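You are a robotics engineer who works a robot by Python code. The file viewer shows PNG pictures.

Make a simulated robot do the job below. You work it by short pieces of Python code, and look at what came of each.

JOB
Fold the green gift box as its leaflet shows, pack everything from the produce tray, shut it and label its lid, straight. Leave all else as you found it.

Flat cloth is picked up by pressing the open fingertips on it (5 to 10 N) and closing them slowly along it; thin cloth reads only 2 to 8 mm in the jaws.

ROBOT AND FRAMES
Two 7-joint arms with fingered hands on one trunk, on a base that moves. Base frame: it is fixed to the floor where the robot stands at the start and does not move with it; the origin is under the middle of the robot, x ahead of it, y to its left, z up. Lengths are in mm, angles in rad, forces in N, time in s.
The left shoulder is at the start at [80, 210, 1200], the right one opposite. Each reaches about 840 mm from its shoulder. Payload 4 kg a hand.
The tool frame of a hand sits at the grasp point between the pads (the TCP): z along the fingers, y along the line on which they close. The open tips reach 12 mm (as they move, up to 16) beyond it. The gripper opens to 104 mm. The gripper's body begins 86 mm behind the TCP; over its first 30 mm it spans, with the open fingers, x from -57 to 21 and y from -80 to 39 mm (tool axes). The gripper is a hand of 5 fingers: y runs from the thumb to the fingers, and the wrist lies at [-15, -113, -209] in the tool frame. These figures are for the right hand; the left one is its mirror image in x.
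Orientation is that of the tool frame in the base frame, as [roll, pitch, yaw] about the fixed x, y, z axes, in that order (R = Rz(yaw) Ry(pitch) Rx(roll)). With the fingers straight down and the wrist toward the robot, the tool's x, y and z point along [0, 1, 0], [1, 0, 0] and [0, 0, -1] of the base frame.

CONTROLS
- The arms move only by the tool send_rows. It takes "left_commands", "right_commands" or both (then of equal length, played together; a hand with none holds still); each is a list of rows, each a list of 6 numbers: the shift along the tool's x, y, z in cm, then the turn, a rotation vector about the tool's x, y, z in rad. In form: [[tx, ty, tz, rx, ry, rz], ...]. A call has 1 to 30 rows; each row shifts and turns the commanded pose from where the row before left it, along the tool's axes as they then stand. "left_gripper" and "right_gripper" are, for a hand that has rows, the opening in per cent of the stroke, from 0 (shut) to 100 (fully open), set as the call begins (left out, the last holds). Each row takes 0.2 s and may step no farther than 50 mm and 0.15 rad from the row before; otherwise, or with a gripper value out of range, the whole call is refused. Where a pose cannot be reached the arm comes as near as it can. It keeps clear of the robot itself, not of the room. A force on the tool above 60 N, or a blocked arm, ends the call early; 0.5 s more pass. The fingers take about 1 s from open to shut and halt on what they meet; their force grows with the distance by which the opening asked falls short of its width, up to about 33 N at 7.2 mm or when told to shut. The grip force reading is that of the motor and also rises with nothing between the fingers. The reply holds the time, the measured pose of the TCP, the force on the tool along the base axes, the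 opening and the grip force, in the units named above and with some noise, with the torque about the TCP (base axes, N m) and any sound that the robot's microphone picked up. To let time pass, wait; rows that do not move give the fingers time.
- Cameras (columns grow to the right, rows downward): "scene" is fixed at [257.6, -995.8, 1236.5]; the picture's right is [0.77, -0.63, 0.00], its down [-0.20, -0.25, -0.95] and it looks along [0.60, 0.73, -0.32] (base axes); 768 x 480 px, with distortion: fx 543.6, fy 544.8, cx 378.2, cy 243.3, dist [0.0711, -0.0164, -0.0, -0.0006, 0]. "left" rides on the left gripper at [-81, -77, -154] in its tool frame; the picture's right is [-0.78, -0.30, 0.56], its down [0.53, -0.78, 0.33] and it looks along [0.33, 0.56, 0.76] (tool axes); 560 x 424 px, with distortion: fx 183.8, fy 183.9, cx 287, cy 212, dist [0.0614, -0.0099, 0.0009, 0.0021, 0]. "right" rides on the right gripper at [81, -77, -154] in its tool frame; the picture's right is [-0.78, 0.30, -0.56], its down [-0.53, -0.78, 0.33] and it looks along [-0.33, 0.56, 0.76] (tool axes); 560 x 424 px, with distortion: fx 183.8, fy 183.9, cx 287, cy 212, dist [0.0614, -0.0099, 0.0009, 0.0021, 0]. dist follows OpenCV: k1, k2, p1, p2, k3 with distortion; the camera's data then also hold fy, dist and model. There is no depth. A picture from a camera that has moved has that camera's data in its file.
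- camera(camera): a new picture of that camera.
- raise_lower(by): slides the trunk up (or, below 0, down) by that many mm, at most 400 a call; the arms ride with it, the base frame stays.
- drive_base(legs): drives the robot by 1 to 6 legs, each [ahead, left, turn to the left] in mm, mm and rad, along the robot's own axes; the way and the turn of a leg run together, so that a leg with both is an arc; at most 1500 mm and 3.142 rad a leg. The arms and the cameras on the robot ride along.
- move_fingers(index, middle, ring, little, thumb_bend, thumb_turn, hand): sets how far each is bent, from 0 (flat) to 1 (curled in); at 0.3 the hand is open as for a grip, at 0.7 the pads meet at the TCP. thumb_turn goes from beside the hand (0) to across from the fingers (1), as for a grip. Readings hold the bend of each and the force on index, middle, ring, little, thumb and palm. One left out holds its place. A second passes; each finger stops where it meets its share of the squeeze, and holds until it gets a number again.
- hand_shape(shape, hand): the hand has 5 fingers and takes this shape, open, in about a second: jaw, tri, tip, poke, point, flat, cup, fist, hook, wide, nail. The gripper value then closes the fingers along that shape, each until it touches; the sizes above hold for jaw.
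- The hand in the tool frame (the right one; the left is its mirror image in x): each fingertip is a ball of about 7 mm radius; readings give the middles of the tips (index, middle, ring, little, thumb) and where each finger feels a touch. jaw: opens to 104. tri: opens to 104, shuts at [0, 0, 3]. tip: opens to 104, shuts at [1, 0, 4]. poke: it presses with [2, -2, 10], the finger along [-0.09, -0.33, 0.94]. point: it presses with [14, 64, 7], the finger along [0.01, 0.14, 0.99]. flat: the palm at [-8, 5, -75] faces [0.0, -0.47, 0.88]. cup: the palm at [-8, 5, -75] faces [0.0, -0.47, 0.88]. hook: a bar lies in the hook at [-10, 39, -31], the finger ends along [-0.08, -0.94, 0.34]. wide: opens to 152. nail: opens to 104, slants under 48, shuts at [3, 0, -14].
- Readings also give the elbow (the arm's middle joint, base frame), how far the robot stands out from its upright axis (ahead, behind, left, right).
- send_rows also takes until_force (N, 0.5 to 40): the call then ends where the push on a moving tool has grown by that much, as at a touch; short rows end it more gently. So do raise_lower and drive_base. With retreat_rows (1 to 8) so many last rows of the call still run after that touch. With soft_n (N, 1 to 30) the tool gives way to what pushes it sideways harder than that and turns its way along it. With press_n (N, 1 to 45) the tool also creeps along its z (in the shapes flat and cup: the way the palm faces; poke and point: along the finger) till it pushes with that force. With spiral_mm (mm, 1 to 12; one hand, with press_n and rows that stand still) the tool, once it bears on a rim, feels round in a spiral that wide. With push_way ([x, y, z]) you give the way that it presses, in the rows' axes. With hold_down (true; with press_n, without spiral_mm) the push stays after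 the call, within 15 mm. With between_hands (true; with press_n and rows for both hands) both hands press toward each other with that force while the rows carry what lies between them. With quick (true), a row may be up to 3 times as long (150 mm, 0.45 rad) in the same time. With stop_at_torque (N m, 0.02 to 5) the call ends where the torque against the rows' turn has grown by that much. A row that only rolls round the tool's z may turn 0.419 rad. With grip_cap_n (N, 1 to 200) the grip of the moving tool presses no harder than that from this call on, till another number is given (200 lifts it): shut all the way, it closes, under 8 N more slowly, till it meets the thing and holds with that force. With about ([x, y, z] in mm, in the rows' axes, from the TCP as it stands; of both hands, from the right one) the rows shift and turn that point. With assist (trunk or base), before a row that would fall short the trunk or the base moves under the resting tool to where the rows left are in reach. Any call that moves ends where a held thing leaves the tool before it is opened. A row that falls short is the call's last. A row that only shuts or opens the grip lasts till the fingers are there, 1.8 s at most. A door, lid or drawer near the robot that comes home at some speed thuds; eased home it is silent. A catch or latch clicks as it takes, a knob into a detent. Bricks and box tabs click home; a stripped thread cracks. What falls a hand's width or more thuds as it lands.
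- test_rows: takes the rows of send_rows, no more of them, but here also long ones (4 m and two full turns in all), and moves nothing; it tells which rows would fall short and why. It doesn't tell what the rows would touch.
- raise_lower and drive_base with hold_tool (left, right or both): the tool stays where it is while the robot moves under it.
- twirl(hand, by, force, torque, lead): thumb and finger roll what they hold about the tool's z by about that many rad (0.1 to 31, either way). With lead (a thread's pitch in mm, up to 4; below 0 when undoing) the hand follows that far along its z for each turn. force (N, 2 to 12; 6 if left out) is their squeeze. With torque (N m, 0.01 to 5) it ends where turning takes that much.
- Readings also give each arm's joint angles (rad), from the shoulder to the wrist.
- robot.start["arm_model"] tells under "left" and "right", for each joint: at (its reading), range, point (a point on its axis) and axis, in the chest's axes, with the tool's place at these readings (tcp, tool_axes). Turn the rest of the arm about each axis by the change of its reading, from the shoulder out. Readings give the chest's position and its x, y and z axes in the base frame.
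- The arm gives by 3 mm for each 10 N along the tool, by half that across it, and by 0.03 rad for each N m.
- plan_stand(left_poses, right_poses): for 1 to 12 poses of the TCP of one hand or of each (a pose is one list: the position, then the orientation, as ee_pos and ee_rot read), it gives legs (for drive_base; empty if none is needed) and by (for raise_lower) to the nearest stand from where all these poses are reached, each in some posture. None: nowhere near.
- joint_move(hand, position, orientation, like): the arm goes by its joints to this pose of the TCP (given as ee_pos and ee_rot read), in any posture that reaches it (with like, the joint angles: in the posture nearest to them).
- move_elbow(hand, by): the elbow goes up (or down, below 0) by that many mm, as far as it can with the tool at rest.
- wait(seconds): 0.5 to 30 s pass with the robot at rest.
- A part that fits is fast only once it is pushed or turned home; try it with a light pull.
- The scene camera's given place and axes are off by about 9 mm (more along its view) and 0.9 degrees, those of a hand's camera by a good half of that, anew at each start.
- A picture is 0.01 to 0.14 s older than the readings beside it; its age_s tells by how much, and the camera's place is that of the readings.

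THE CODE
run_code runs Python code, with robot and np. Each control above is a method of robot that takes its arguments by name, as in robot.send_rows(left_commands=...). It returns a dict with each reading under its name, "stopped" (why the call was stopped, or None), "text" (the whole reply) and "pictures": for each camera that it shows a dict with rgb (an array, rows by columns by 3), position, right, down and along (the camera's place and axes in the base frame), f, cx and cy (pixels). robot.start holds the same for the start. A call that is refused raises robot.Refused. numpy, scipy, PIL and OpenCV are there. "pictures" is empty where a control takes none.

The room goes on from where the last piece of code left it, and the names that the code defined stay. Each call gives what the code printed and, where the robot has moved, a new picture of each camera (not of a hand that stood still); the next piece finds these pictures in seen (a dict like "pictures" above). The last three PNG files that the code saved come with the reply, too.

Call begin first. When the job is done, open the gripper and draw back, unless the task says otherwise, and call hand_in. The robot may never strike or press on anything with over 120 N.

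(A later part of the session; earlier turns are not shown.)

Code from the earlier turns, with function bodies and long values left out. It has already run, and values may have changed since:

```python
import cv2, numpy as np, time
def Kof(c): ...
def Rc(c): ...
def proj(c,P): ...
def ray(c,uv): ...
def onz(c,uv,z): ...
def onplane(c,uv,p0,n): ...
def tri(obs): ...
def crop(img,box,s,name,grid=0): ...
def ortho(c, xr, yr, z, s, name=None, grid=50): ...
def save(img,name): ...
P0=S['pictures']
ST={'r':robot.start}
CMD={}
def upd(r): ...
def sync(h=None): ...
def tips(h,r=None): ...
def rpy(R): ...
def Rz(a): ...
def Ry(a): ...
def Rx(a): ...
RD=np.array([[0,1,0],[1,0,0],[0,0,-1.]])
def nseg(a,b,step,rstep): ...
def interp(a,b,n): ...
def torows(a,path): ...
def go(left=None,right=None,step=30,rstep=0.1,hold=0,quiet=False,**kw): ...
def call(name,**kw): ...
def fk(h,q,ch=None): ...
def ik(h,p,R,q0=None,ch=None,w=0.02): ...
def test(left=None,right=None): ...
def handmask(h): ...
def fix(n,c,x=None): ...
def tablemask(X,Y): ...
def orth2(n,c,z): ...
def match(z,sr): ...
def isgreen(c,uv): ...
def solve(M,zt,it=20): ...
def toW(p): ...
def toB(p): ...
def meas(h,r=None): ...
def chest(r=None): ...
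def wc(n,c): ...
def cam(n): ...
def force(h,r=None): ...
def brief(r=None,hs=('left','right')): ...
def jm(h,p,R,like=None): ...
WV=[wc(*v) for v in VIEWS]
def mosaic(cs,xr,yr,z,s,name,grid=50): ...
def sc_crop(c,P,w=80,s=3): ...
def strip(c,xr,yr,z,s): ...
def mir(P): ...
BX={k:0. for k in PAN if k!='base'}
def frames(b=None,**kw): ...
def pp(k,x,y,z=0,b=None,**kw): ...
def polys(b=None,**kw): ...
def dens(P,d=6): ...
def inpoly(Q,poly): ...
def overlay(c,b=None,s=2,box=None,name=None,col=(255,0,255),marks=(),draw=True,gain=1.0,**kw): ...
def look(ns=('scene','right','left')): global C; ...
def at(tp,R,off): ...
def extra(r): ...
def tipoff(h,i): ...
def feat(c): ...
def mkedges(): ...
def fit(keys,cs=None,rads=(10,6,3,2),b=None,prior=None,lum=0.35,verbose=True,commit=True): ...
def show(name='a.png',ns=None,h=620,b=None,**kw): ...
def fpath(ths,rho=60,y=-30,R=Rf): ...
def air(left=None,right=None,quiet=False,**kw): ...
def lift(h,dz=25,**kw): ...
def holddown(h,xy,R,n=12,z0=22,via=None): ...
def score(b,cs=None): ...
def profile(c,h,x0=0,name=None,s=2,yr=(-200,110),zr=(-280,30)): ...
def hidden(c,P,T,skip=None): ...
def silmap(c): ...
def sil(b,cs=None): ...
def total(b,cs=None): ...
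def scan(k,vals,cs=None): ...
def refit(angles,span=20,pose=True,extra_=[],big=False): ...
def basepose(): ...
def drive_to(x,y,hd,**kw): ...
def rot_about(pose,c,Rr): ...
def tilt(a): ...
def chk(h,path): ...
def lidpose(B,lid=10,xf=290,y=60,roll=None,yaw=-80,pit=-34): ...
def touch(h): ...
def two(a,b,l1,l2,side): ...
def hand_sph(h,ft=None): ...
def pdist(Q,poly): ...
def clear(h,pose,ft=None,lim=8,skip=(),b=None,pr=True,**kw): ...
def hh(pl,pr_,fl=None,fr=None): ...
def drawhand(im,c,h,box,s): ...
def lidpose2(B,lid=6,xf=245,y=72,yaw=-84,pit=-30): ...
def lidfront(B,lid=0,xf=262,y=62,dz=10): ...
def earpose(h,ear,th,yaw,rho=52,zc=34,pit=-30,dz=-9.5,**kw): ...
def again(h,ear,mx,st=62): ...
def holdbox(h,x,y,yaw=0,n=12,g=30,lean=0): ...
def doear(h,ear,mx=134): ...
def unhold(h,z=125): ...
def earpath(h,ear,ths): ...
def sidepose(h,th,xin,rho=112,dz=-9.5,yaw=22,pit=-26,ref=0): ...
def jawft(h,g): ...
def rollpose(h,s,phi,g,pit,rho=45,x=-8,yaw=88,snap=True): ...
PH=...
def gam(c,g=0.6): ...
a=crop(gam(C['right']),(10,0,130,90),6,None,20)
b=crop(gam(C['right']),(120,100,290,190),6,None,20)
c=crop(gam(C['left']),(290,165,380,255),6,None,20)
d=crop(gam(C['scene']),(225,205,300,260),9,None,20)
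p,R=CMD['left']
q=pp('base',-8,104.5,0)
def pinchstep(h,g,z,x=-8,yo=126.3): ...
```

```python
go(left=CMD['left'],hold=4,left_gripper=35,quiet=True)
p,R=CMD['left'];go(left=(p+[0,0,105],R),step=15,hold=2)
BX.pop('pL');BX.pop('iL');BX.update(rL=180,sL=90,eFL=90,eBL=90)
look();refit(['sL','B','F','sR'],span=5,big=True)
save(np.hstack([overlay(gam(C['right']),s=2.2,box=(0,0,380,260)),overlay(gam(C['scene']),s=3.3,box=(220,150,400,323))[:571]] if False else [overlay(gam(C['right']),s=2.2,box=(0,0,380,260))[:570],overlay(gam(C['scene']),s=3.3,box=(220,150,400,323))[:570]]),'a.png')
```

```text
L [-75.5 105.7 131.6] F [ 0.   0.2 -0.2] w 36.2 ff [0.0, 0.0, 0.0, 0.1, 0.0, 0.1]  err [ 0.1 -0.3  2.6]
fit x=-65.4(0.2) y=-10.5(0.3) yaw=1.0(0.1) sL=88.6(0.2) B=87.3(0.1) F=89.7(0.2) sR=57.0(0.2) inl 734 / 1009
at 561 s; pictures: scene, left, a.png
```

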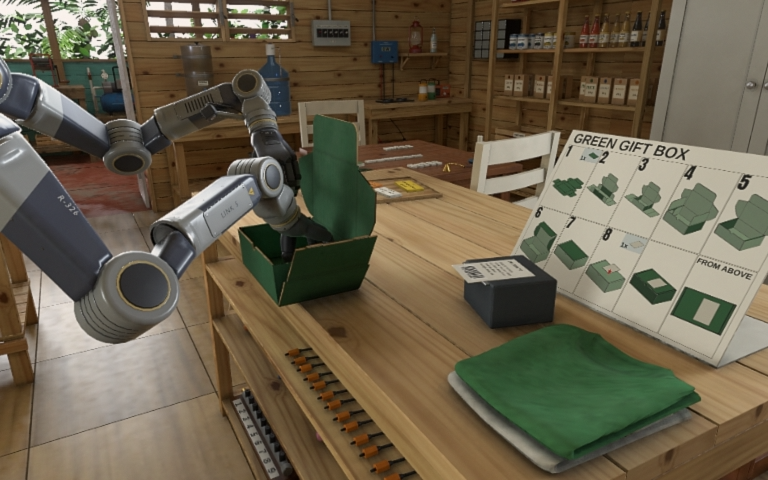

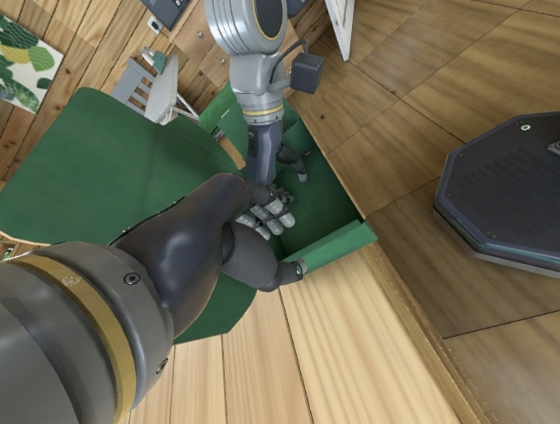

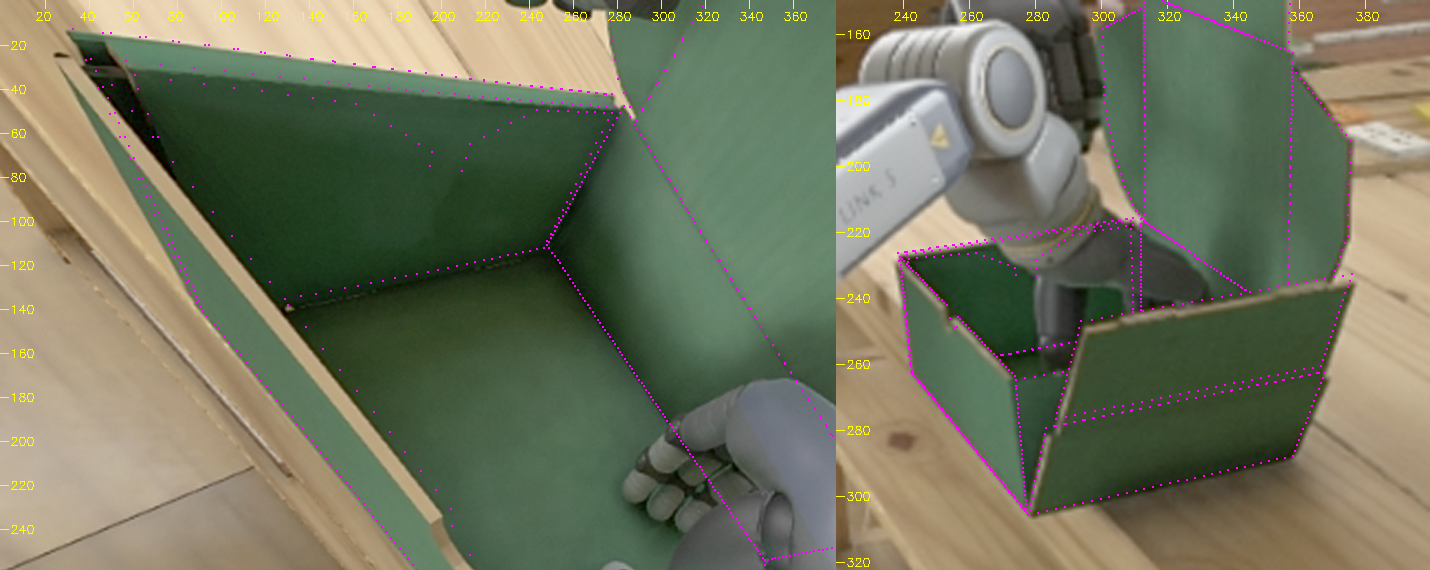

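```python
p,R=CMD['left'];air(left=[(p+[-30,70,20],R),(np.array([-130,200,160.]),Rz(-25)@RD)],quiet=True)
unhold('right',150)
p,R=CMD['right']
air(right=[(np.array([-130,-70,200.]),R),(np.array([-190,-250,190.]),Rz(45)@Ry(-15)@RD),(np.array([-180,-340,130.]),Rz(60)@Ry(-30)@RD)],quiet=True,right_gripper=55)
Rl_=Rz(BX['yaw']-25)@Ry(2)@RD;c=pp('base',2,42,0)
go(left=CMD['left'],hold=2,left_gripper=28,quiet=True)
clear('left',(c+[0,0,14],Rl_),skip=('base','table'))
holddown('left',c[:2],Rl_,16,via=[(c+[0,0,125],Rl_),(c+[0,0,50],Rl_)])
look();BX['sR']=55;refit(['sR','F'],span=5)
pa=[rollpose('right',*a) for a in PH]
print([hh(CMD['left'],q) for q in pa[3:9]])
t=test(right=[(pa[0][0]+[-20,-40,20],pa[0][1])]+pa)
if 'every row' in t['text']:
    air(right=[(pa[0][0]+[-20,-40,20],pa[0][1]),pa[0]],quiet=True)
    go(right=pa[1:4],step=8,rstep=0.06,hold=1);touch('right')
    go(right=pa[4:7],step=6,rstep=0.06,hold=3);touch('right')
    look();BX.update(sR=90,rR=88);fit(['sR','rR'],cs=[C['left'],C['scene']],rads=(8,5,3,2))
    save(np.hstack([overlay(gam(C['left']),s=2.2,box=(180,0,560,260))[:570],overlay(gam(C['scene']),s=3.3,box=(220,150,400,323))[:570]]),'a.png')
```

```text
[-64.  32.  16.] {} B:ring 6; B:little 7
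   >> STOP:stopped in row 4 (left hand): the force on the tool changed by as much as was asked; the commanded pose now li
  L [-62.   29.2  15.9] F [ 1.1  0.5 13.5] w 29.0 ff [14.7, 0.2, 0.0, 0.0, 1.3, 0.0]  err [0. 0. 0.]
fit x=-66.4(0.1) y=-10.1(0.2) yaw=1.0(0.0) sR=54.7(0.2) F=89.9(0.1) inl 695 / 901
[('cam', 'index', 126), ('cam', 'index', 100), ('cam', 'index', 82), ('palm', 'middle', 69), ('palm', 'middle', 58), ('palm', 'ring', 51)]
TEST every row is in reach
right fingertips at the last pose, as now bent (base frame): [[716.0, -178.0, 857.0], [733.0, -181.0, 856.0], [749.0, -185.0, 860.0], [764.0, -186.0, 872.0], [706.0, -250.0, 858.0]]
  R [ -71.4 -171.5  121.5] F [-0.6 -0.9 -0.2] w 56.7 ff [0.0, 0.5, 0.0, 0.1, 0.0, 0.0]  err [ 1.4  1.6 -2.9]
   right_touch: [-, [-10.1, 55.0, -4.3], -, -, -]
  R [ -72.7 -112.3   98.1] F [-0.3 -0.2  1.8] w 57.5 ff [0.8, 0.8, 0.0, 0.0, 0.0, 0.1]  err [ 1.1  4.1 -1.2]
   right_touch: [[10.0, 39.9, 12.5], [-7.1, 35.9, 11.0], -, -, -]
fit sR=89.5(0.1) rR=94.9(0.6) inl 313 / 488
at 592 s; pictures: scene, right, left, a.png
```

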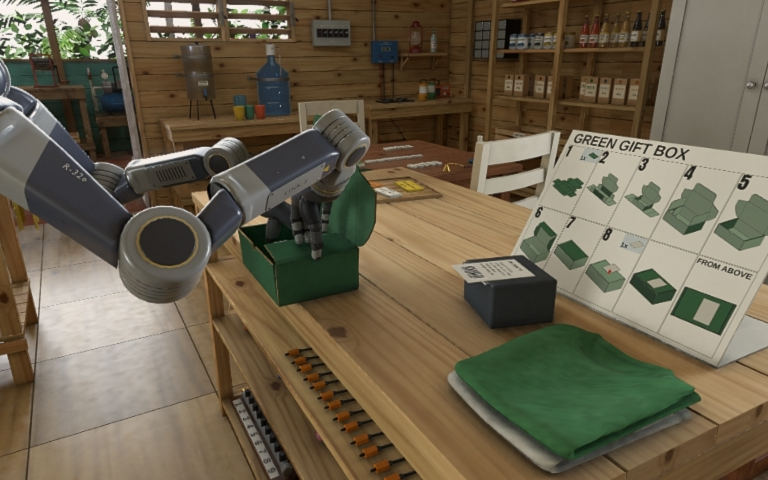

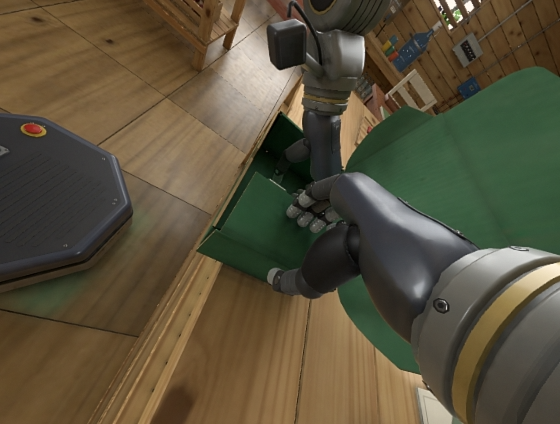

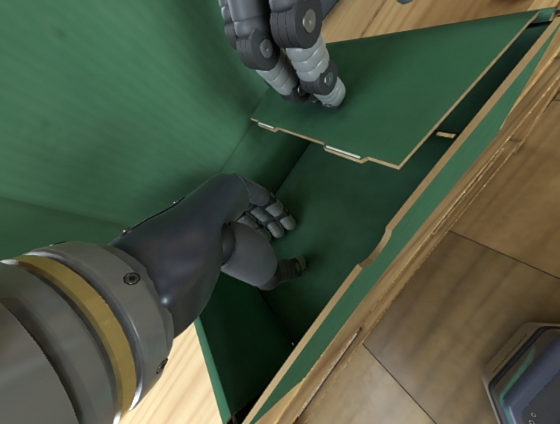

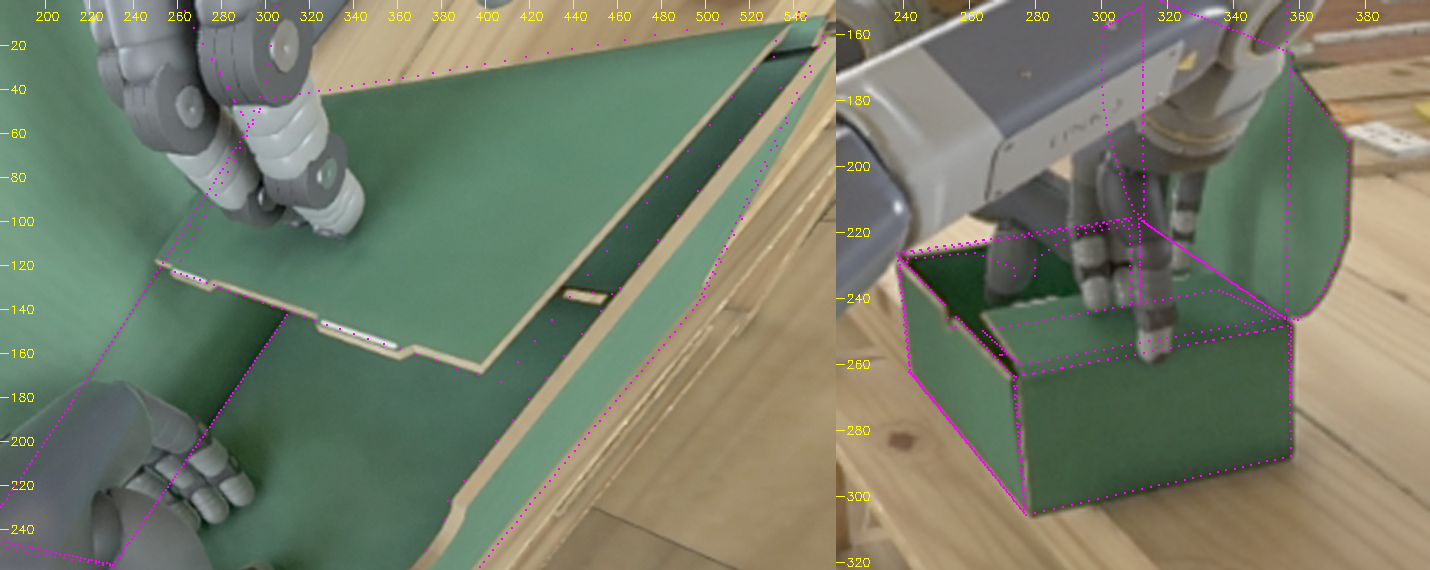

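```python
sync('right')
go(right=rollpose('right',90,100,55,0,45),step=5,quiet=True)
go(right=[rollpose('right',90,112,50,0,45),rollpose('right',90,120,48,0,45)],step=5,hold=1,right_gripper=48)
go(right=[rollpose('right',90,130,42,0,45)],step=4,hold=1,right_gripper=42)
go(right=[rollpose('right',90,140,36,0,44)],step=4,hold=2,right_gripper=36)
go(right=[rollpose('right',90,150,31,0,46)],step=4,hold=2,right_gripper=31)
r=pinchstep('right',29,36,yo=127.5)
r=pinchstep('right',27,21,yo=127)
look();save(np.hstack([crop(gam(C['left']),(230,0,560,220),2.6,None,20),crop(gam(C['scene']),(230,190,373,333),4,None,20)]),'a.png')
```

```text
R [ -74.1 -112.6   73.2] F [-1.3  0.7  4. ] w 50.7 ff [0.0, 3.7, 0.0, 0.0, 0.0, 0.0]  err [-0.3 -0.9  0.5]
  R [ -74.1 -113.1   64.1] F [ 0.5 -0.1  1.4] w 45.4 ff [0.0, 1.5, 0.0, 0.0, 0.1, 0.1]  err [-0.4 -1.6 -0.8]
  R [ -72.7 -114.4   58.8] F [-0.  -0.2  2.9] w 35.4 ff [1.7, 1.3, 0.1, 0.1, 4.5, 0.0]  err [ 0.9 -1.2  0.3]
  R [ -72.9 -115.1   49.7] F [-0.2 -1.4  4.1] w 31.6 ff [1.1, 0.8, 0.0, 0.0, 0.9, 0.1]  err [ 0.6 -0.2 -0.8]
  R [ -72.9 -116.2   35.2] F [-0.3 -1.   2.6] w 29.8 ff [0.4, 0.6, 0.3, 0.1, 1.6, 0.1]  err [-0.3 -1.  -0.8]
     tips y [ -83.4  -83.3  -85.7  -88.1 -128.7]
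  R [ -72.3 -116.4   21. ] F [ 0.7 -1.3  4.2] w 27.3 ff [1.3, 1.9, 0.1, 0.0, 3.8, 0.0]  err [ 0.3 -0.7 -0. ]
     tips y [ -84.3  -84.5  -85.7  -88.3 -127.7]
at 603 s; pictures: scene, right, a.png
```

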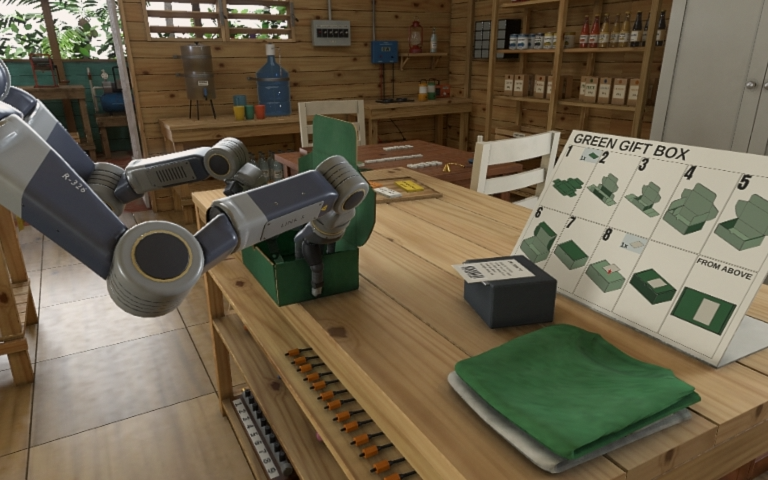

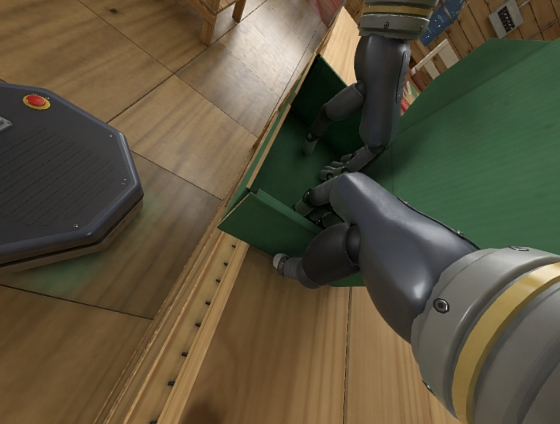

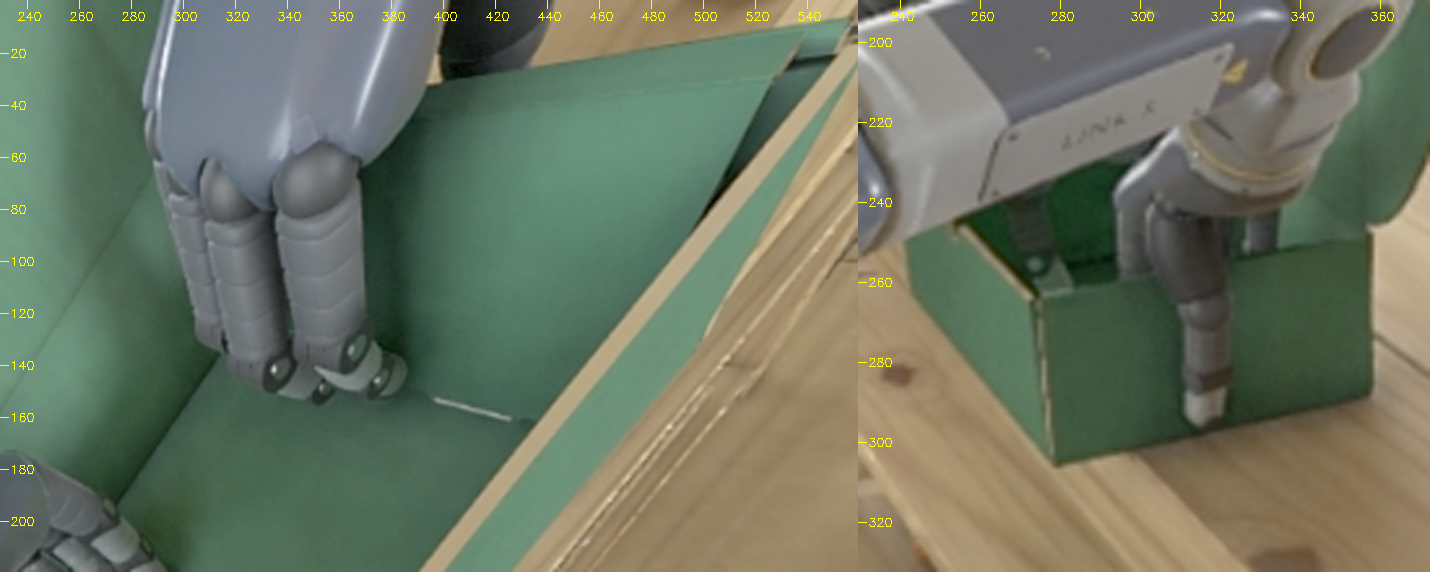

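```python
for g,z in[(22,22.5),(17,24),(12,25),(8,25.5)]:
    r=pinchstep('right',g,z,yo=126)
    if r['right_finger forces'][4]>22: break
look();save(np.hstack([crop(gam(C['left']),(230,0,560,220),2.6,None,20),crop(gam(C['scene']),(230,190,373,333),4,None,20)]),'a.png')
```

```text
R [ -71.6 -119.5   22.1] F [ 0.4 -2.9  0.5] w 25.6 ff [2.6, 1.9, 0.6, 0.1, 7.1, 0.0]  err [ 1.  -2.2 -0.4]
     tips y [ -90.4  -89.2  -90.7  -92.2 -128.6]
   >> heard: click, click, click, click
  R [ -72.8 -121.6   22.7] F [-0.7 -5.   0. ] w 16.4 ff [0.0, 0.0, 0.0, 0.1, 1.5, 0.0]  err [-0.3 -1.8 -1.3]
     tips y [ -97.1  -97.5  -96.8  -98.7 -123.3]
  R [ -71.1 -124.1   25.1] F [ 0.2 -1.   0.1] w 13.3 ff [0.4, 0.1, 1.0, 0.0, 2.1, 0.1]  err [ 1.4 -1.7  0.1]
     tips y [-102.2 -102.8 -103.4 -103.5 -123.5]
  R [ -72.  -125.    24.5] F [-0.5  2.2  0.1] w 10.2 ff [2.8, 1.9, 2.3, 0.5, 4.5, 0.0]  err [ 0.5 -0.5 -1. ]
     tips y [-104.6 -103.6 -104.7 -104.2 -124.6]
at 609 s; pictures: scene, right, a.png
```

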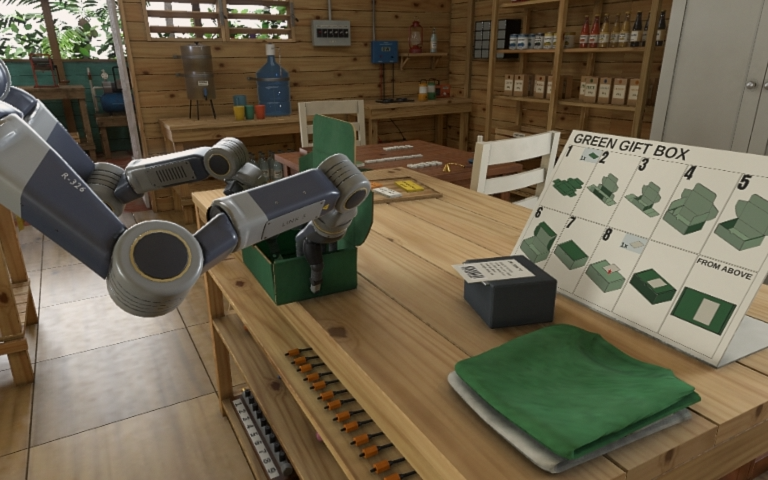

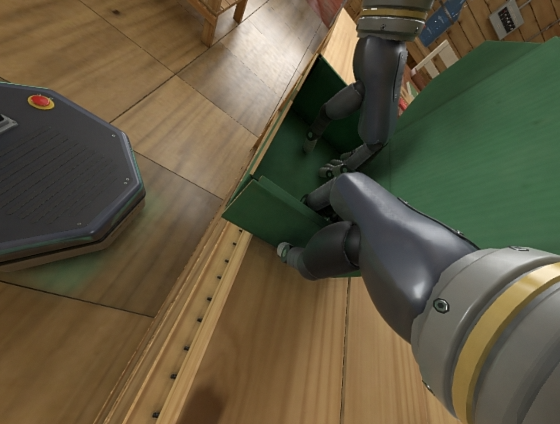

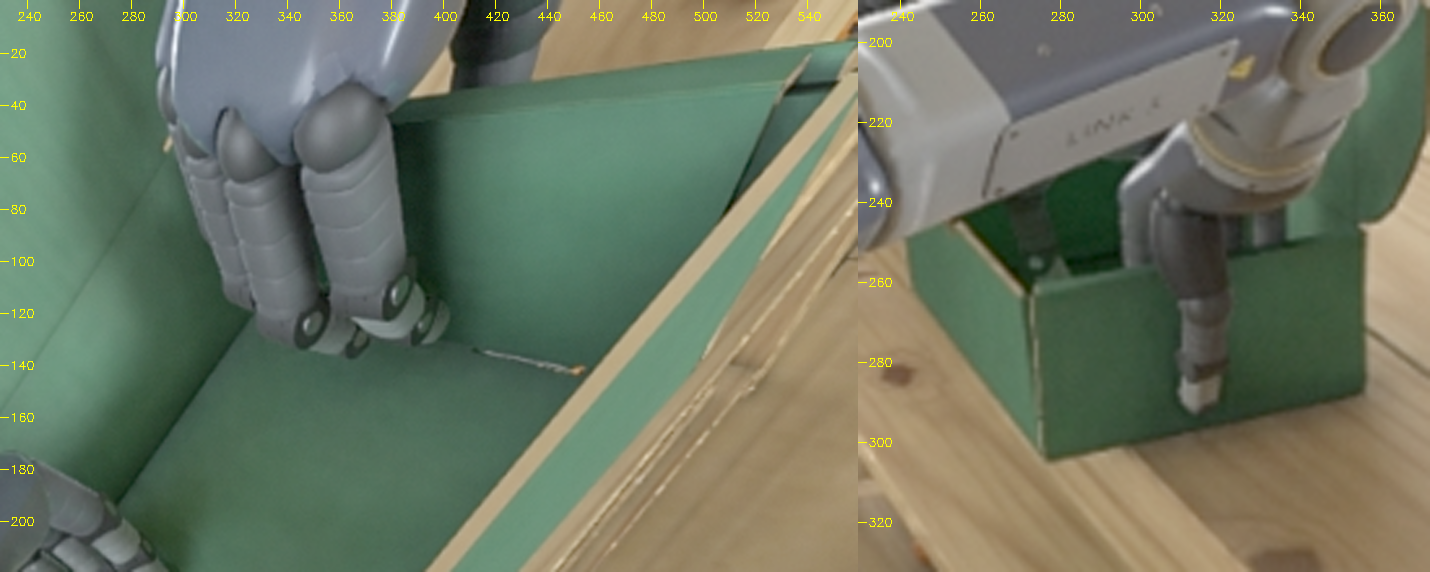

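```python
go(right=CMD['right'],hold=4,right_gripper=35,quiet=True)
p,R=CMD['right'];go(right=(p+[0,0,105],R),step=15,hold=2)
air(right=[(p+[-40,-60,125],R),(np.array([-110,-190,140.]),Rz(20)@RD)],quiet=True)
c1=cam('left')
unhold('left',130)
air(left=(np.array([-110,170,140.]),Rz(-20)@RD),quiet=True)
BX.update(rR=180,sR=90,eFR=90,eBR=90)
look();refit(['sL','sR','B','F','lid','wL','wR','T'],span=5,big=True)
save(np.hstack([crop(gam(c1),(230,0,560,220),2.6,None,20)[:570],overlay(gam(C['scene']),s=2.38,box=(220,100,400,340))[:570]]),'a.png')
```

```text
R [ -72.1 -124.2  129.6] F [ 0.2 -0.2 -0.4] w 36.9 ff [0.0, 0.0, 0.1, 0.0, 0.1, 0.0]  err [ 0.4  0.3 -0.9]
fit x=-64.6(0.1) y=-6.4(0.2) yaw=-0.1(0.1) sL=91.0(0.2) sR=91.2(0.3) B=87.3(0.5) F=90.5(0.2) lid=0.2(0.7) wL=3.9(1.5) wR=1.4(0.8) T=4.1(1.6) inl 1135 / 1606
at 621 s; pictures: scene, right, left, a.png
```

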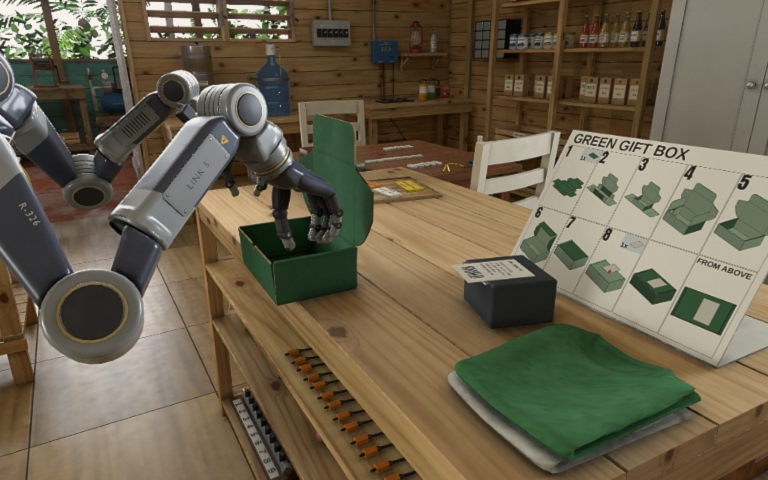

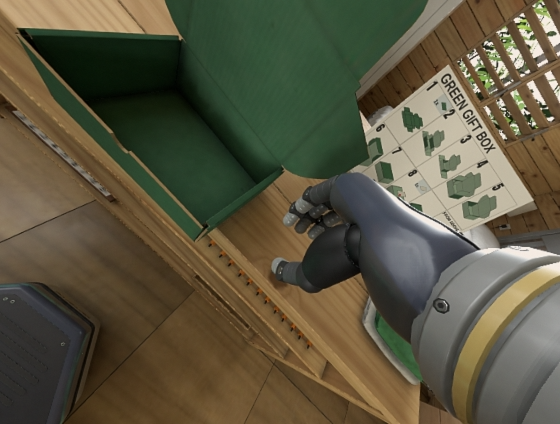

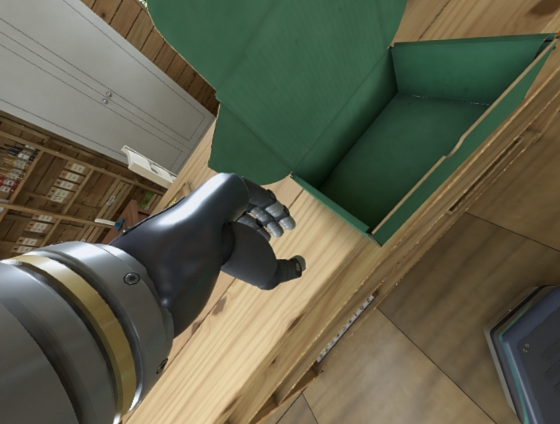

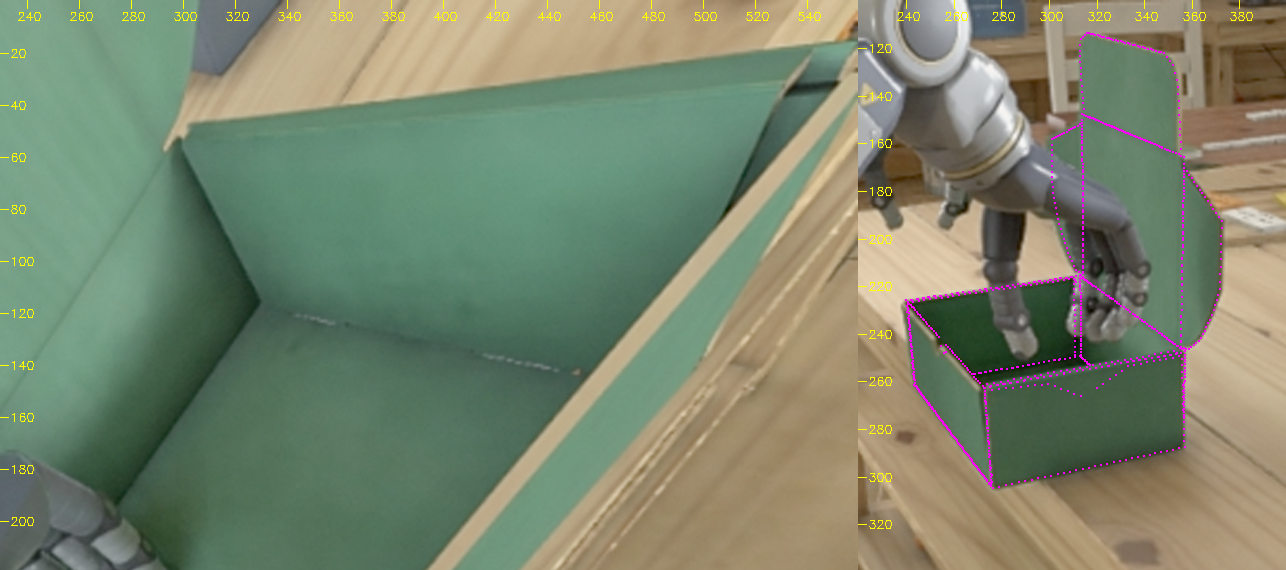

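```python
BX.update(T=0,sL=90,sR=90,F=89,wL=4,wR=1)
air(right=(np.array([-200,-260,170.]),Rz(10)@RD),quiet=True)
go(left=CMD['left'],hold=2,left_gripper=50,quiet=True)
g=pp('F',-77.5-30,0)
air(left=[(g+[10,20,110],RD),(g+[12,0,75],RD)],quiet=True)
air(left=(g+[12,0,0],RD),step=20)
th=tips('left')[4];gap=g[0]-1.5-8-th[0];print(th,gap)
go(left=(g+[12+gap+62,0,0],RD),step=7,hold=1)
go(left=[(g+[12+62,0,0],RD),(g+[12+62,0,85],RD),(g+[30,80,120],RD)],quiet=True)
look();BX['x']+=62;refit(['B','lid'],span=4,big=True);show(ns=['scene'])
```

```text
L [-131.6   -6.7   31.6] F [ 0.5 -0.6  0.2] w 50.0 ff [0.0, 0.1, 0.0, 0.1, 0.1, 0.1]  err [-1.  -0.5  0.1]
[-165.68   -6.21   28.02] 13.571273799392117
  L [-55.5  -7.1  32.8] F [1.2 0.2 0.2] w 50.6 ff [0.0, 0.1, 0.0, 0.0, 0.2, 0.0]  err [-0.5 -0.9  1.3]
fit x=-2.1(0.1) y=-5.1(0.1) yaw=-0.1(0.1) B=86.8(0.4) lid=1.2(0.6) inl 1066 / 1320
at 634 s; pictures: scene, right, left, a.png
```

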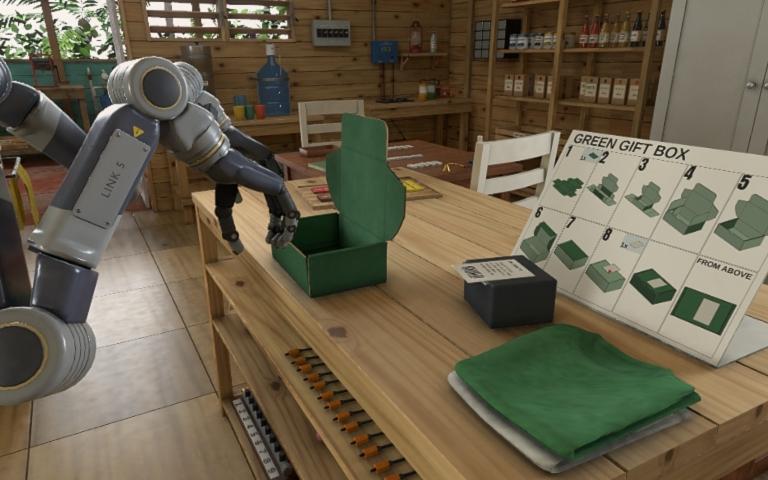

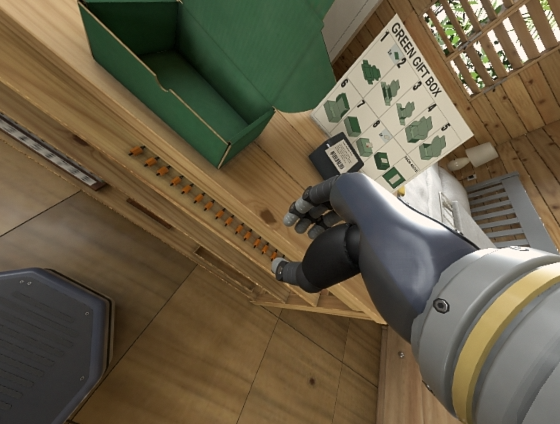

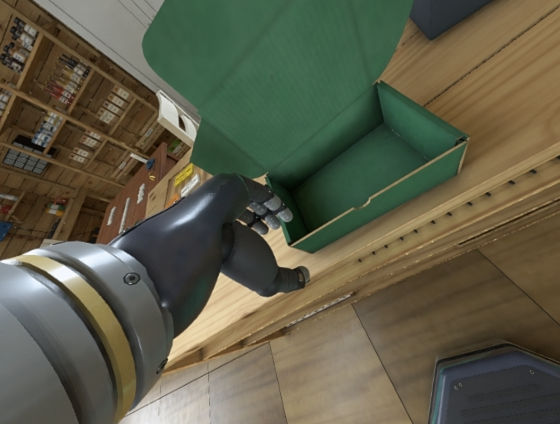

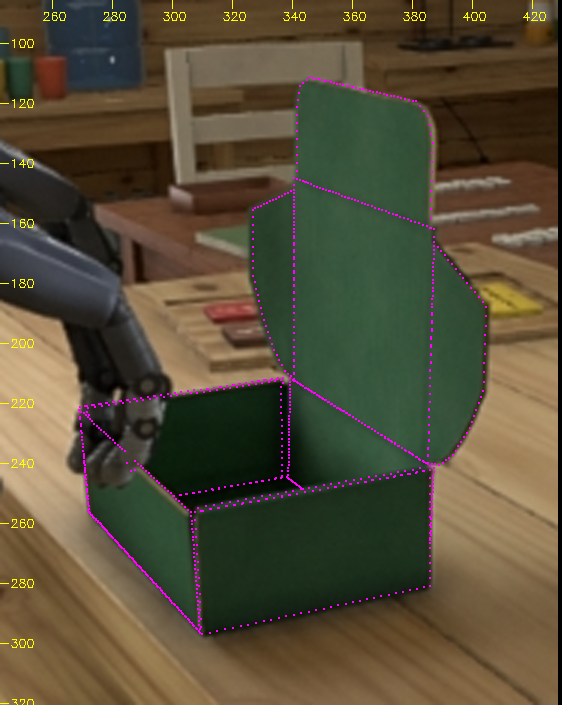

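```python
a=ortho(C['scene'],(-1400,600),(-800,2000),-818.7,0.3,None,200)
b=ortho(wc('left',P0['left']),(-1400,600),(-800,2000),-818.7,0.3,None,200)
save(np.hstack([a,b]),'a.png')
cl=WV[7] if WV[7]['name']=='left' else WV[6]
print(cl['position'])
ortho(cl,(80,600),(300,720),15,1.8,'b.png',50)
```

```text
[ 39.69 352.92 321.04]
at 634 s; pictures: a.png, b.png
```

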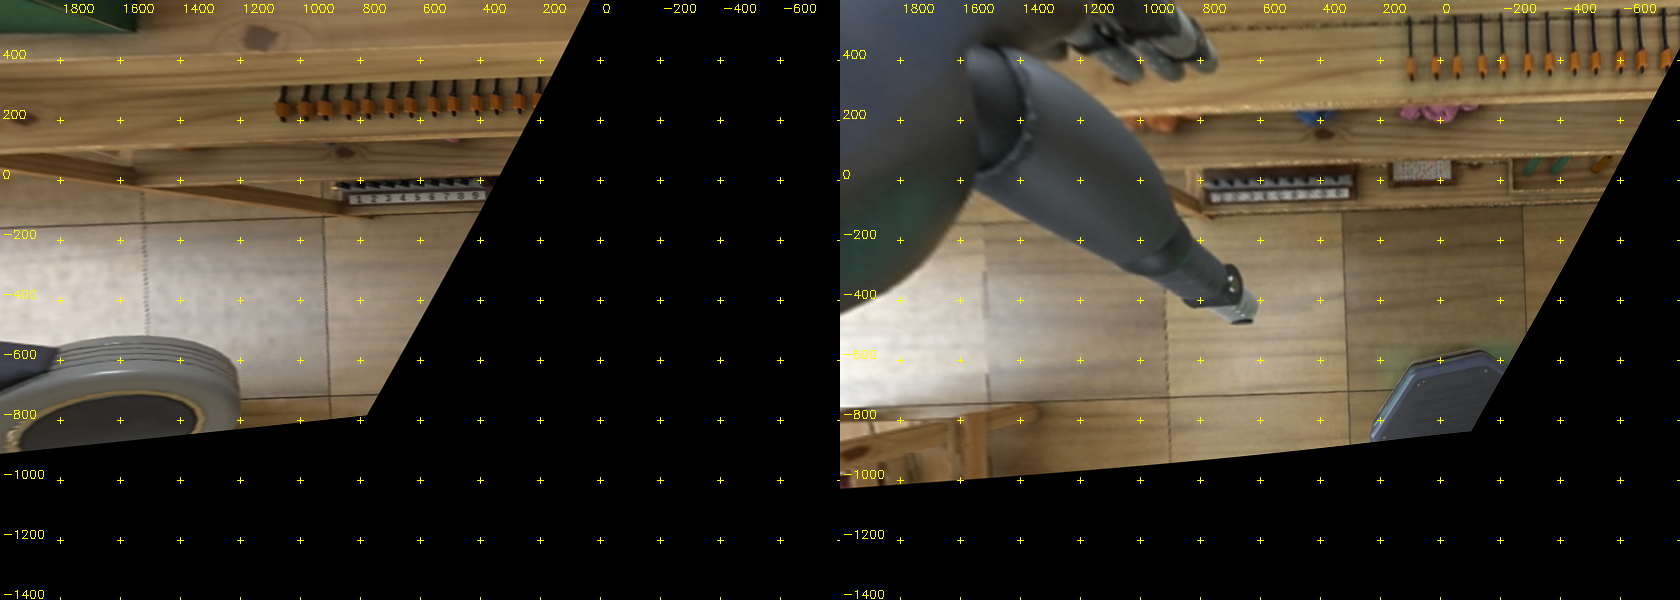

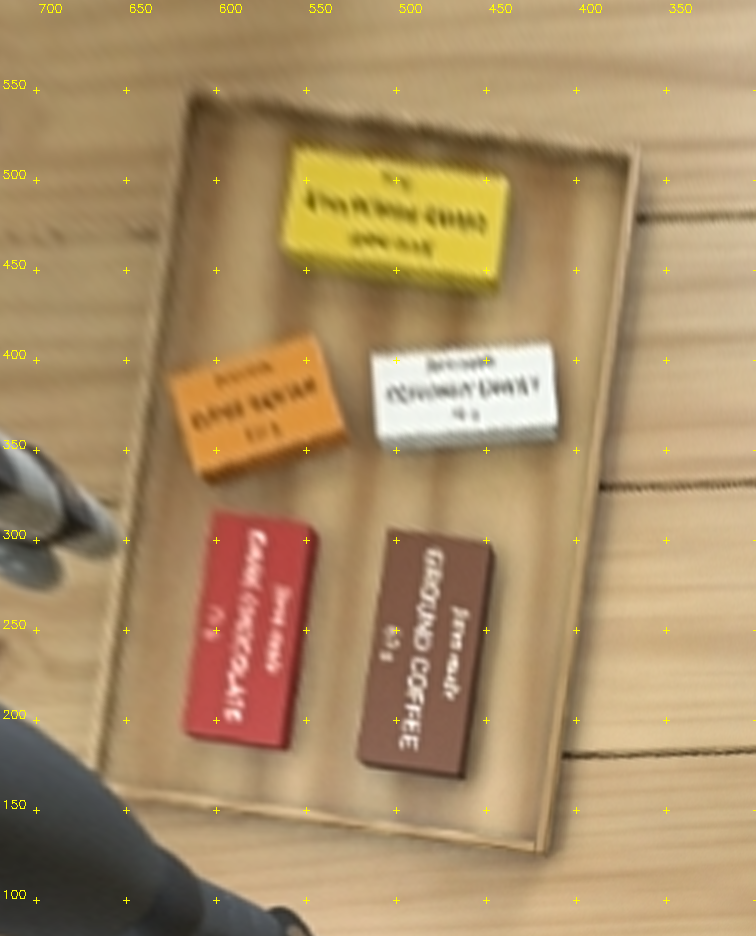

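```python
air(left=(np.array([-130,200,170.]),RD),right=(np.array([-200,-230,170.]),RD),quiet=True)
drive_to(-610,500,-68)
look()
```

```text
base [-610.01  500.61  -66.95]
  L [-227.2  124.5  168.3] F [ 0.4 -0.2 -0. ] w 50.5 ff [0.0, 0.0, 0.0, 0.0, 0.0, 0.1]  err [0. 0. 0.]
  R [-650.7   30.7  170.5] F [-0.3  0.3  0.1] w 36.9 ff [0.1, 0.1, 0.0, 0.0, 0.0, 0.1]  err [0. 0. 0.]
at 643 s; pictures: scene, right, left
```

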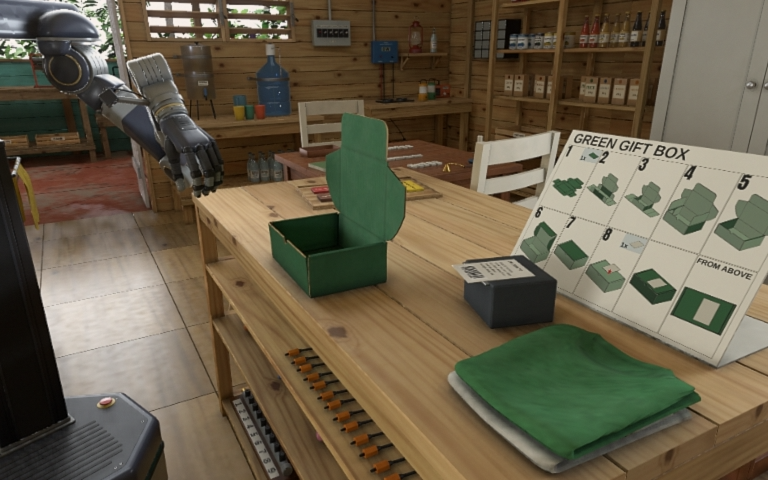

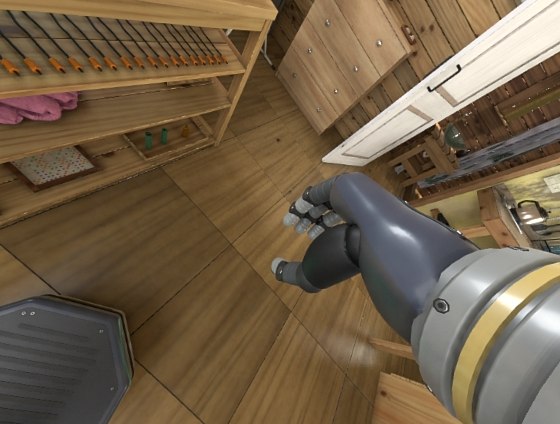

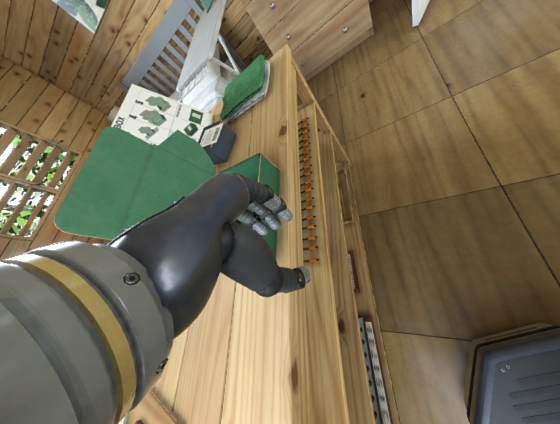

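```python
air(left=[(np.array([-150,300,170.]),Rz(-55)@RD),(np.array([-20,420,160.]),Rz(-35)@RD)],quiet=True,left_gripper=80)
print(toW(ST['r']['left_elbow']))
drive_to(-445,500,basepose()[2])
TV=[]
for p,yw in[((200,430,110),-50),((260,560,110),-60),((370,520,120),-10),((330,600,110),0)]:
    pose=(np.array(p,float),Rz(yw)@Ry(-8)@RD)
    t=robot.test_rows(left_commands=torows(CMD['left'],[pose]))
    if 'every row' in t['text']:
        air(left=pose,quiet=True);TV.append(cam('left'));print(p,toW(ST['r']['left_elbow']))
    else: print(t['text'][:300])
save(np.hstack([ortho(c,(120,560),(400,680),16,1.6,None,50) for c in TV]),'a.png')
```

```text
[-248.84  579.12  122.4 ]
base [-440.61  498.18  -67.24]
  L [142.9 416.4 161.2] F [-0.1 -0.2 -0.3] w 82.7 ff [0.0, 0.0, 0.0, 0.0, 0.1, 0.0]  err [0. 0. 0.]
  R [-487.1   30.1  169.2] F [-0.2 -0.1 -0. ] w 36.9 ff [0.0, 0.0, 0.0, 0.0, 0.1, 0.0]  err [0. 0. 0.]
(200, 430, 110) [-109.02  569.17  104.2 ]
(260, 560, 110) [-50.52 613.81 158.  ]
(370, 520, 120) [-22.13 552.37 156.5 ]
(330, 600, 110) [-58.65 565.97 131.4 ]
at 657 s; pictures: scene, right, left, a.png
```

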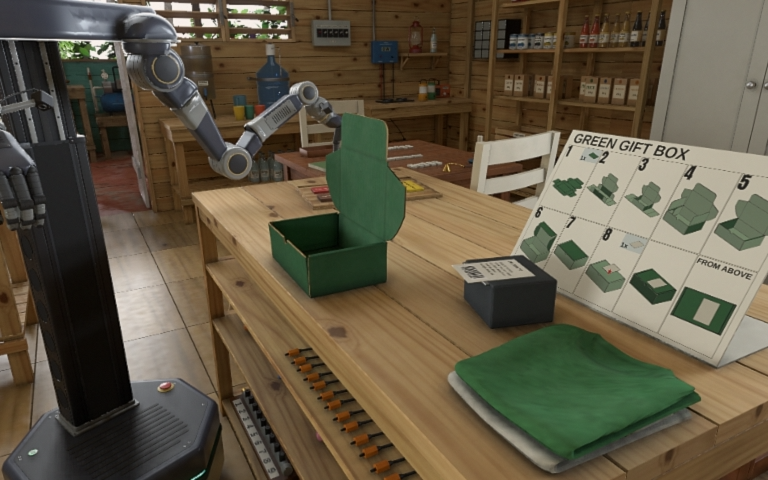

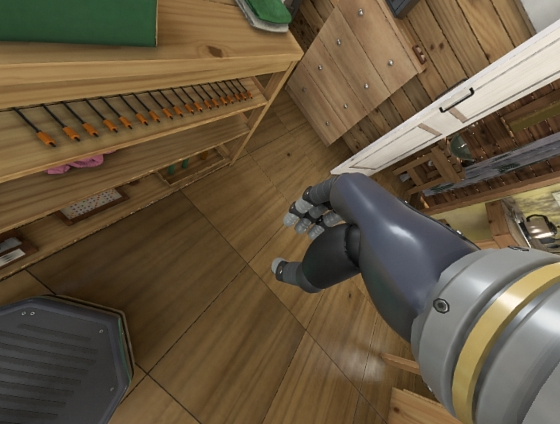

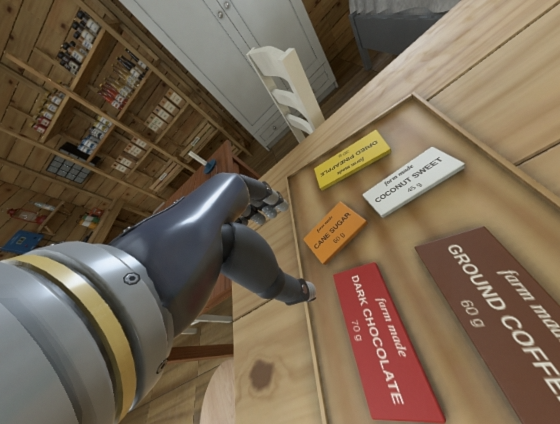

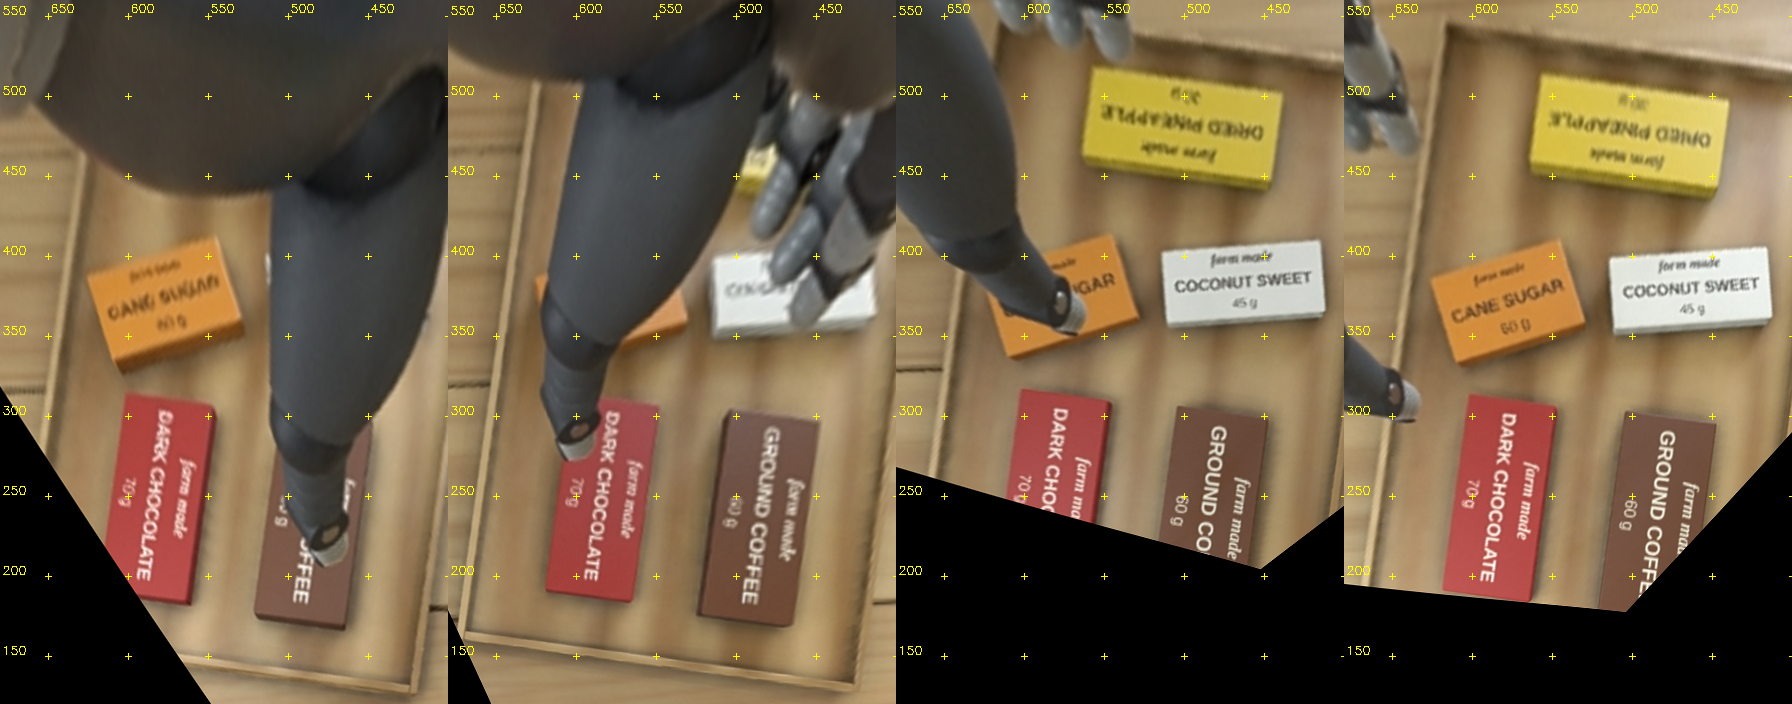

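```python
PK={'brown':dict(c=(237,484),a=-7,L=125,W=56),'red':dict(c=(249,581),a=-7,L=122,W=53),'white':dict(c=(383,464),a=93,L=99,W=44),'orange':dict(c=(373,578),a=107,L=81,W=52),'yellow':dict(c=(484,502),a=83,L=118,W=53)}
allv=TV+[cl]
def patch(c,pk,z,m=0,s=1.5):
    a=np.radians(pk['a']);u=np.arange(-pk['L']/2-m,pk['L']/2+m,1/s);v=np.arange(-pk['W']/2-m,pk['W']/2+m,1/s);V,U=np.meshgrid(v,u,indexing='ij')
    P=np.c_[(pk['c'][0]+U*np.cos(a)-V*np.sin(a)).ravel(),(pk['c'][1]+U*np.sin(a)+V*np.cos(a)).ravel(),np.full(U.size,z)]
    uv=proj(c,P).astype(np.float32);A,B=uv[:,0].reshape(U.shape),uv[:,1].reshape(U.shape)
    return cv2.remap(c['rgb'],A,B,cv2.INTER_CUBIC),cv2.remap(handmask('left'),A,B,cv2.INTER_NEAREST)>0
rows=[]
for n,pk in PK.items():
    best=[]
    for z in np.arange(6,32,1.):
        ps=[patch(c,pk,z,-4) for c in allv];sc=[]
        for i in range(len(ps)):
            for j in range(i):
                m=ps[i][1]&ps[j][1]
                if m.mean()<0.6: continue
                a,b=[cv2.GaussianBlur(p[0][...,1].astype(np.float32),(0,0),1.5)[m] for p in(ps[i],ps[j])]
                sc.append(np.corrcoef(a,b)[0,1])
        best.append((np.mean(sc),z,len(sc)))
    s_,pk['z'],k=max(best);print(n,pk['z'],round(s_,2),k)
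    ims=[]
    for c in TV:
        im,m=patch(c,pk,pk['z'],14,2);im=im.copy();cv2.rectangle(im,(28,28),(28+2*pk['L'],28+2*pk['W']),(255,0,255),1)
        ims.append(np.pad(im,((0,175-im.shape[0]),(0,312-im.shape[1]),(0,0))))
    rows.append(np.hstack(ims))
save(np.vstack(rows),'a.png')
```

```text
brown 17.0 0.86 6
red 16.0 0.92 6
white 14.0 0.59 3
orange 19.0 0.88 3
yellow 14.0 0.66 3
at 657 s; pictures: a.png
```

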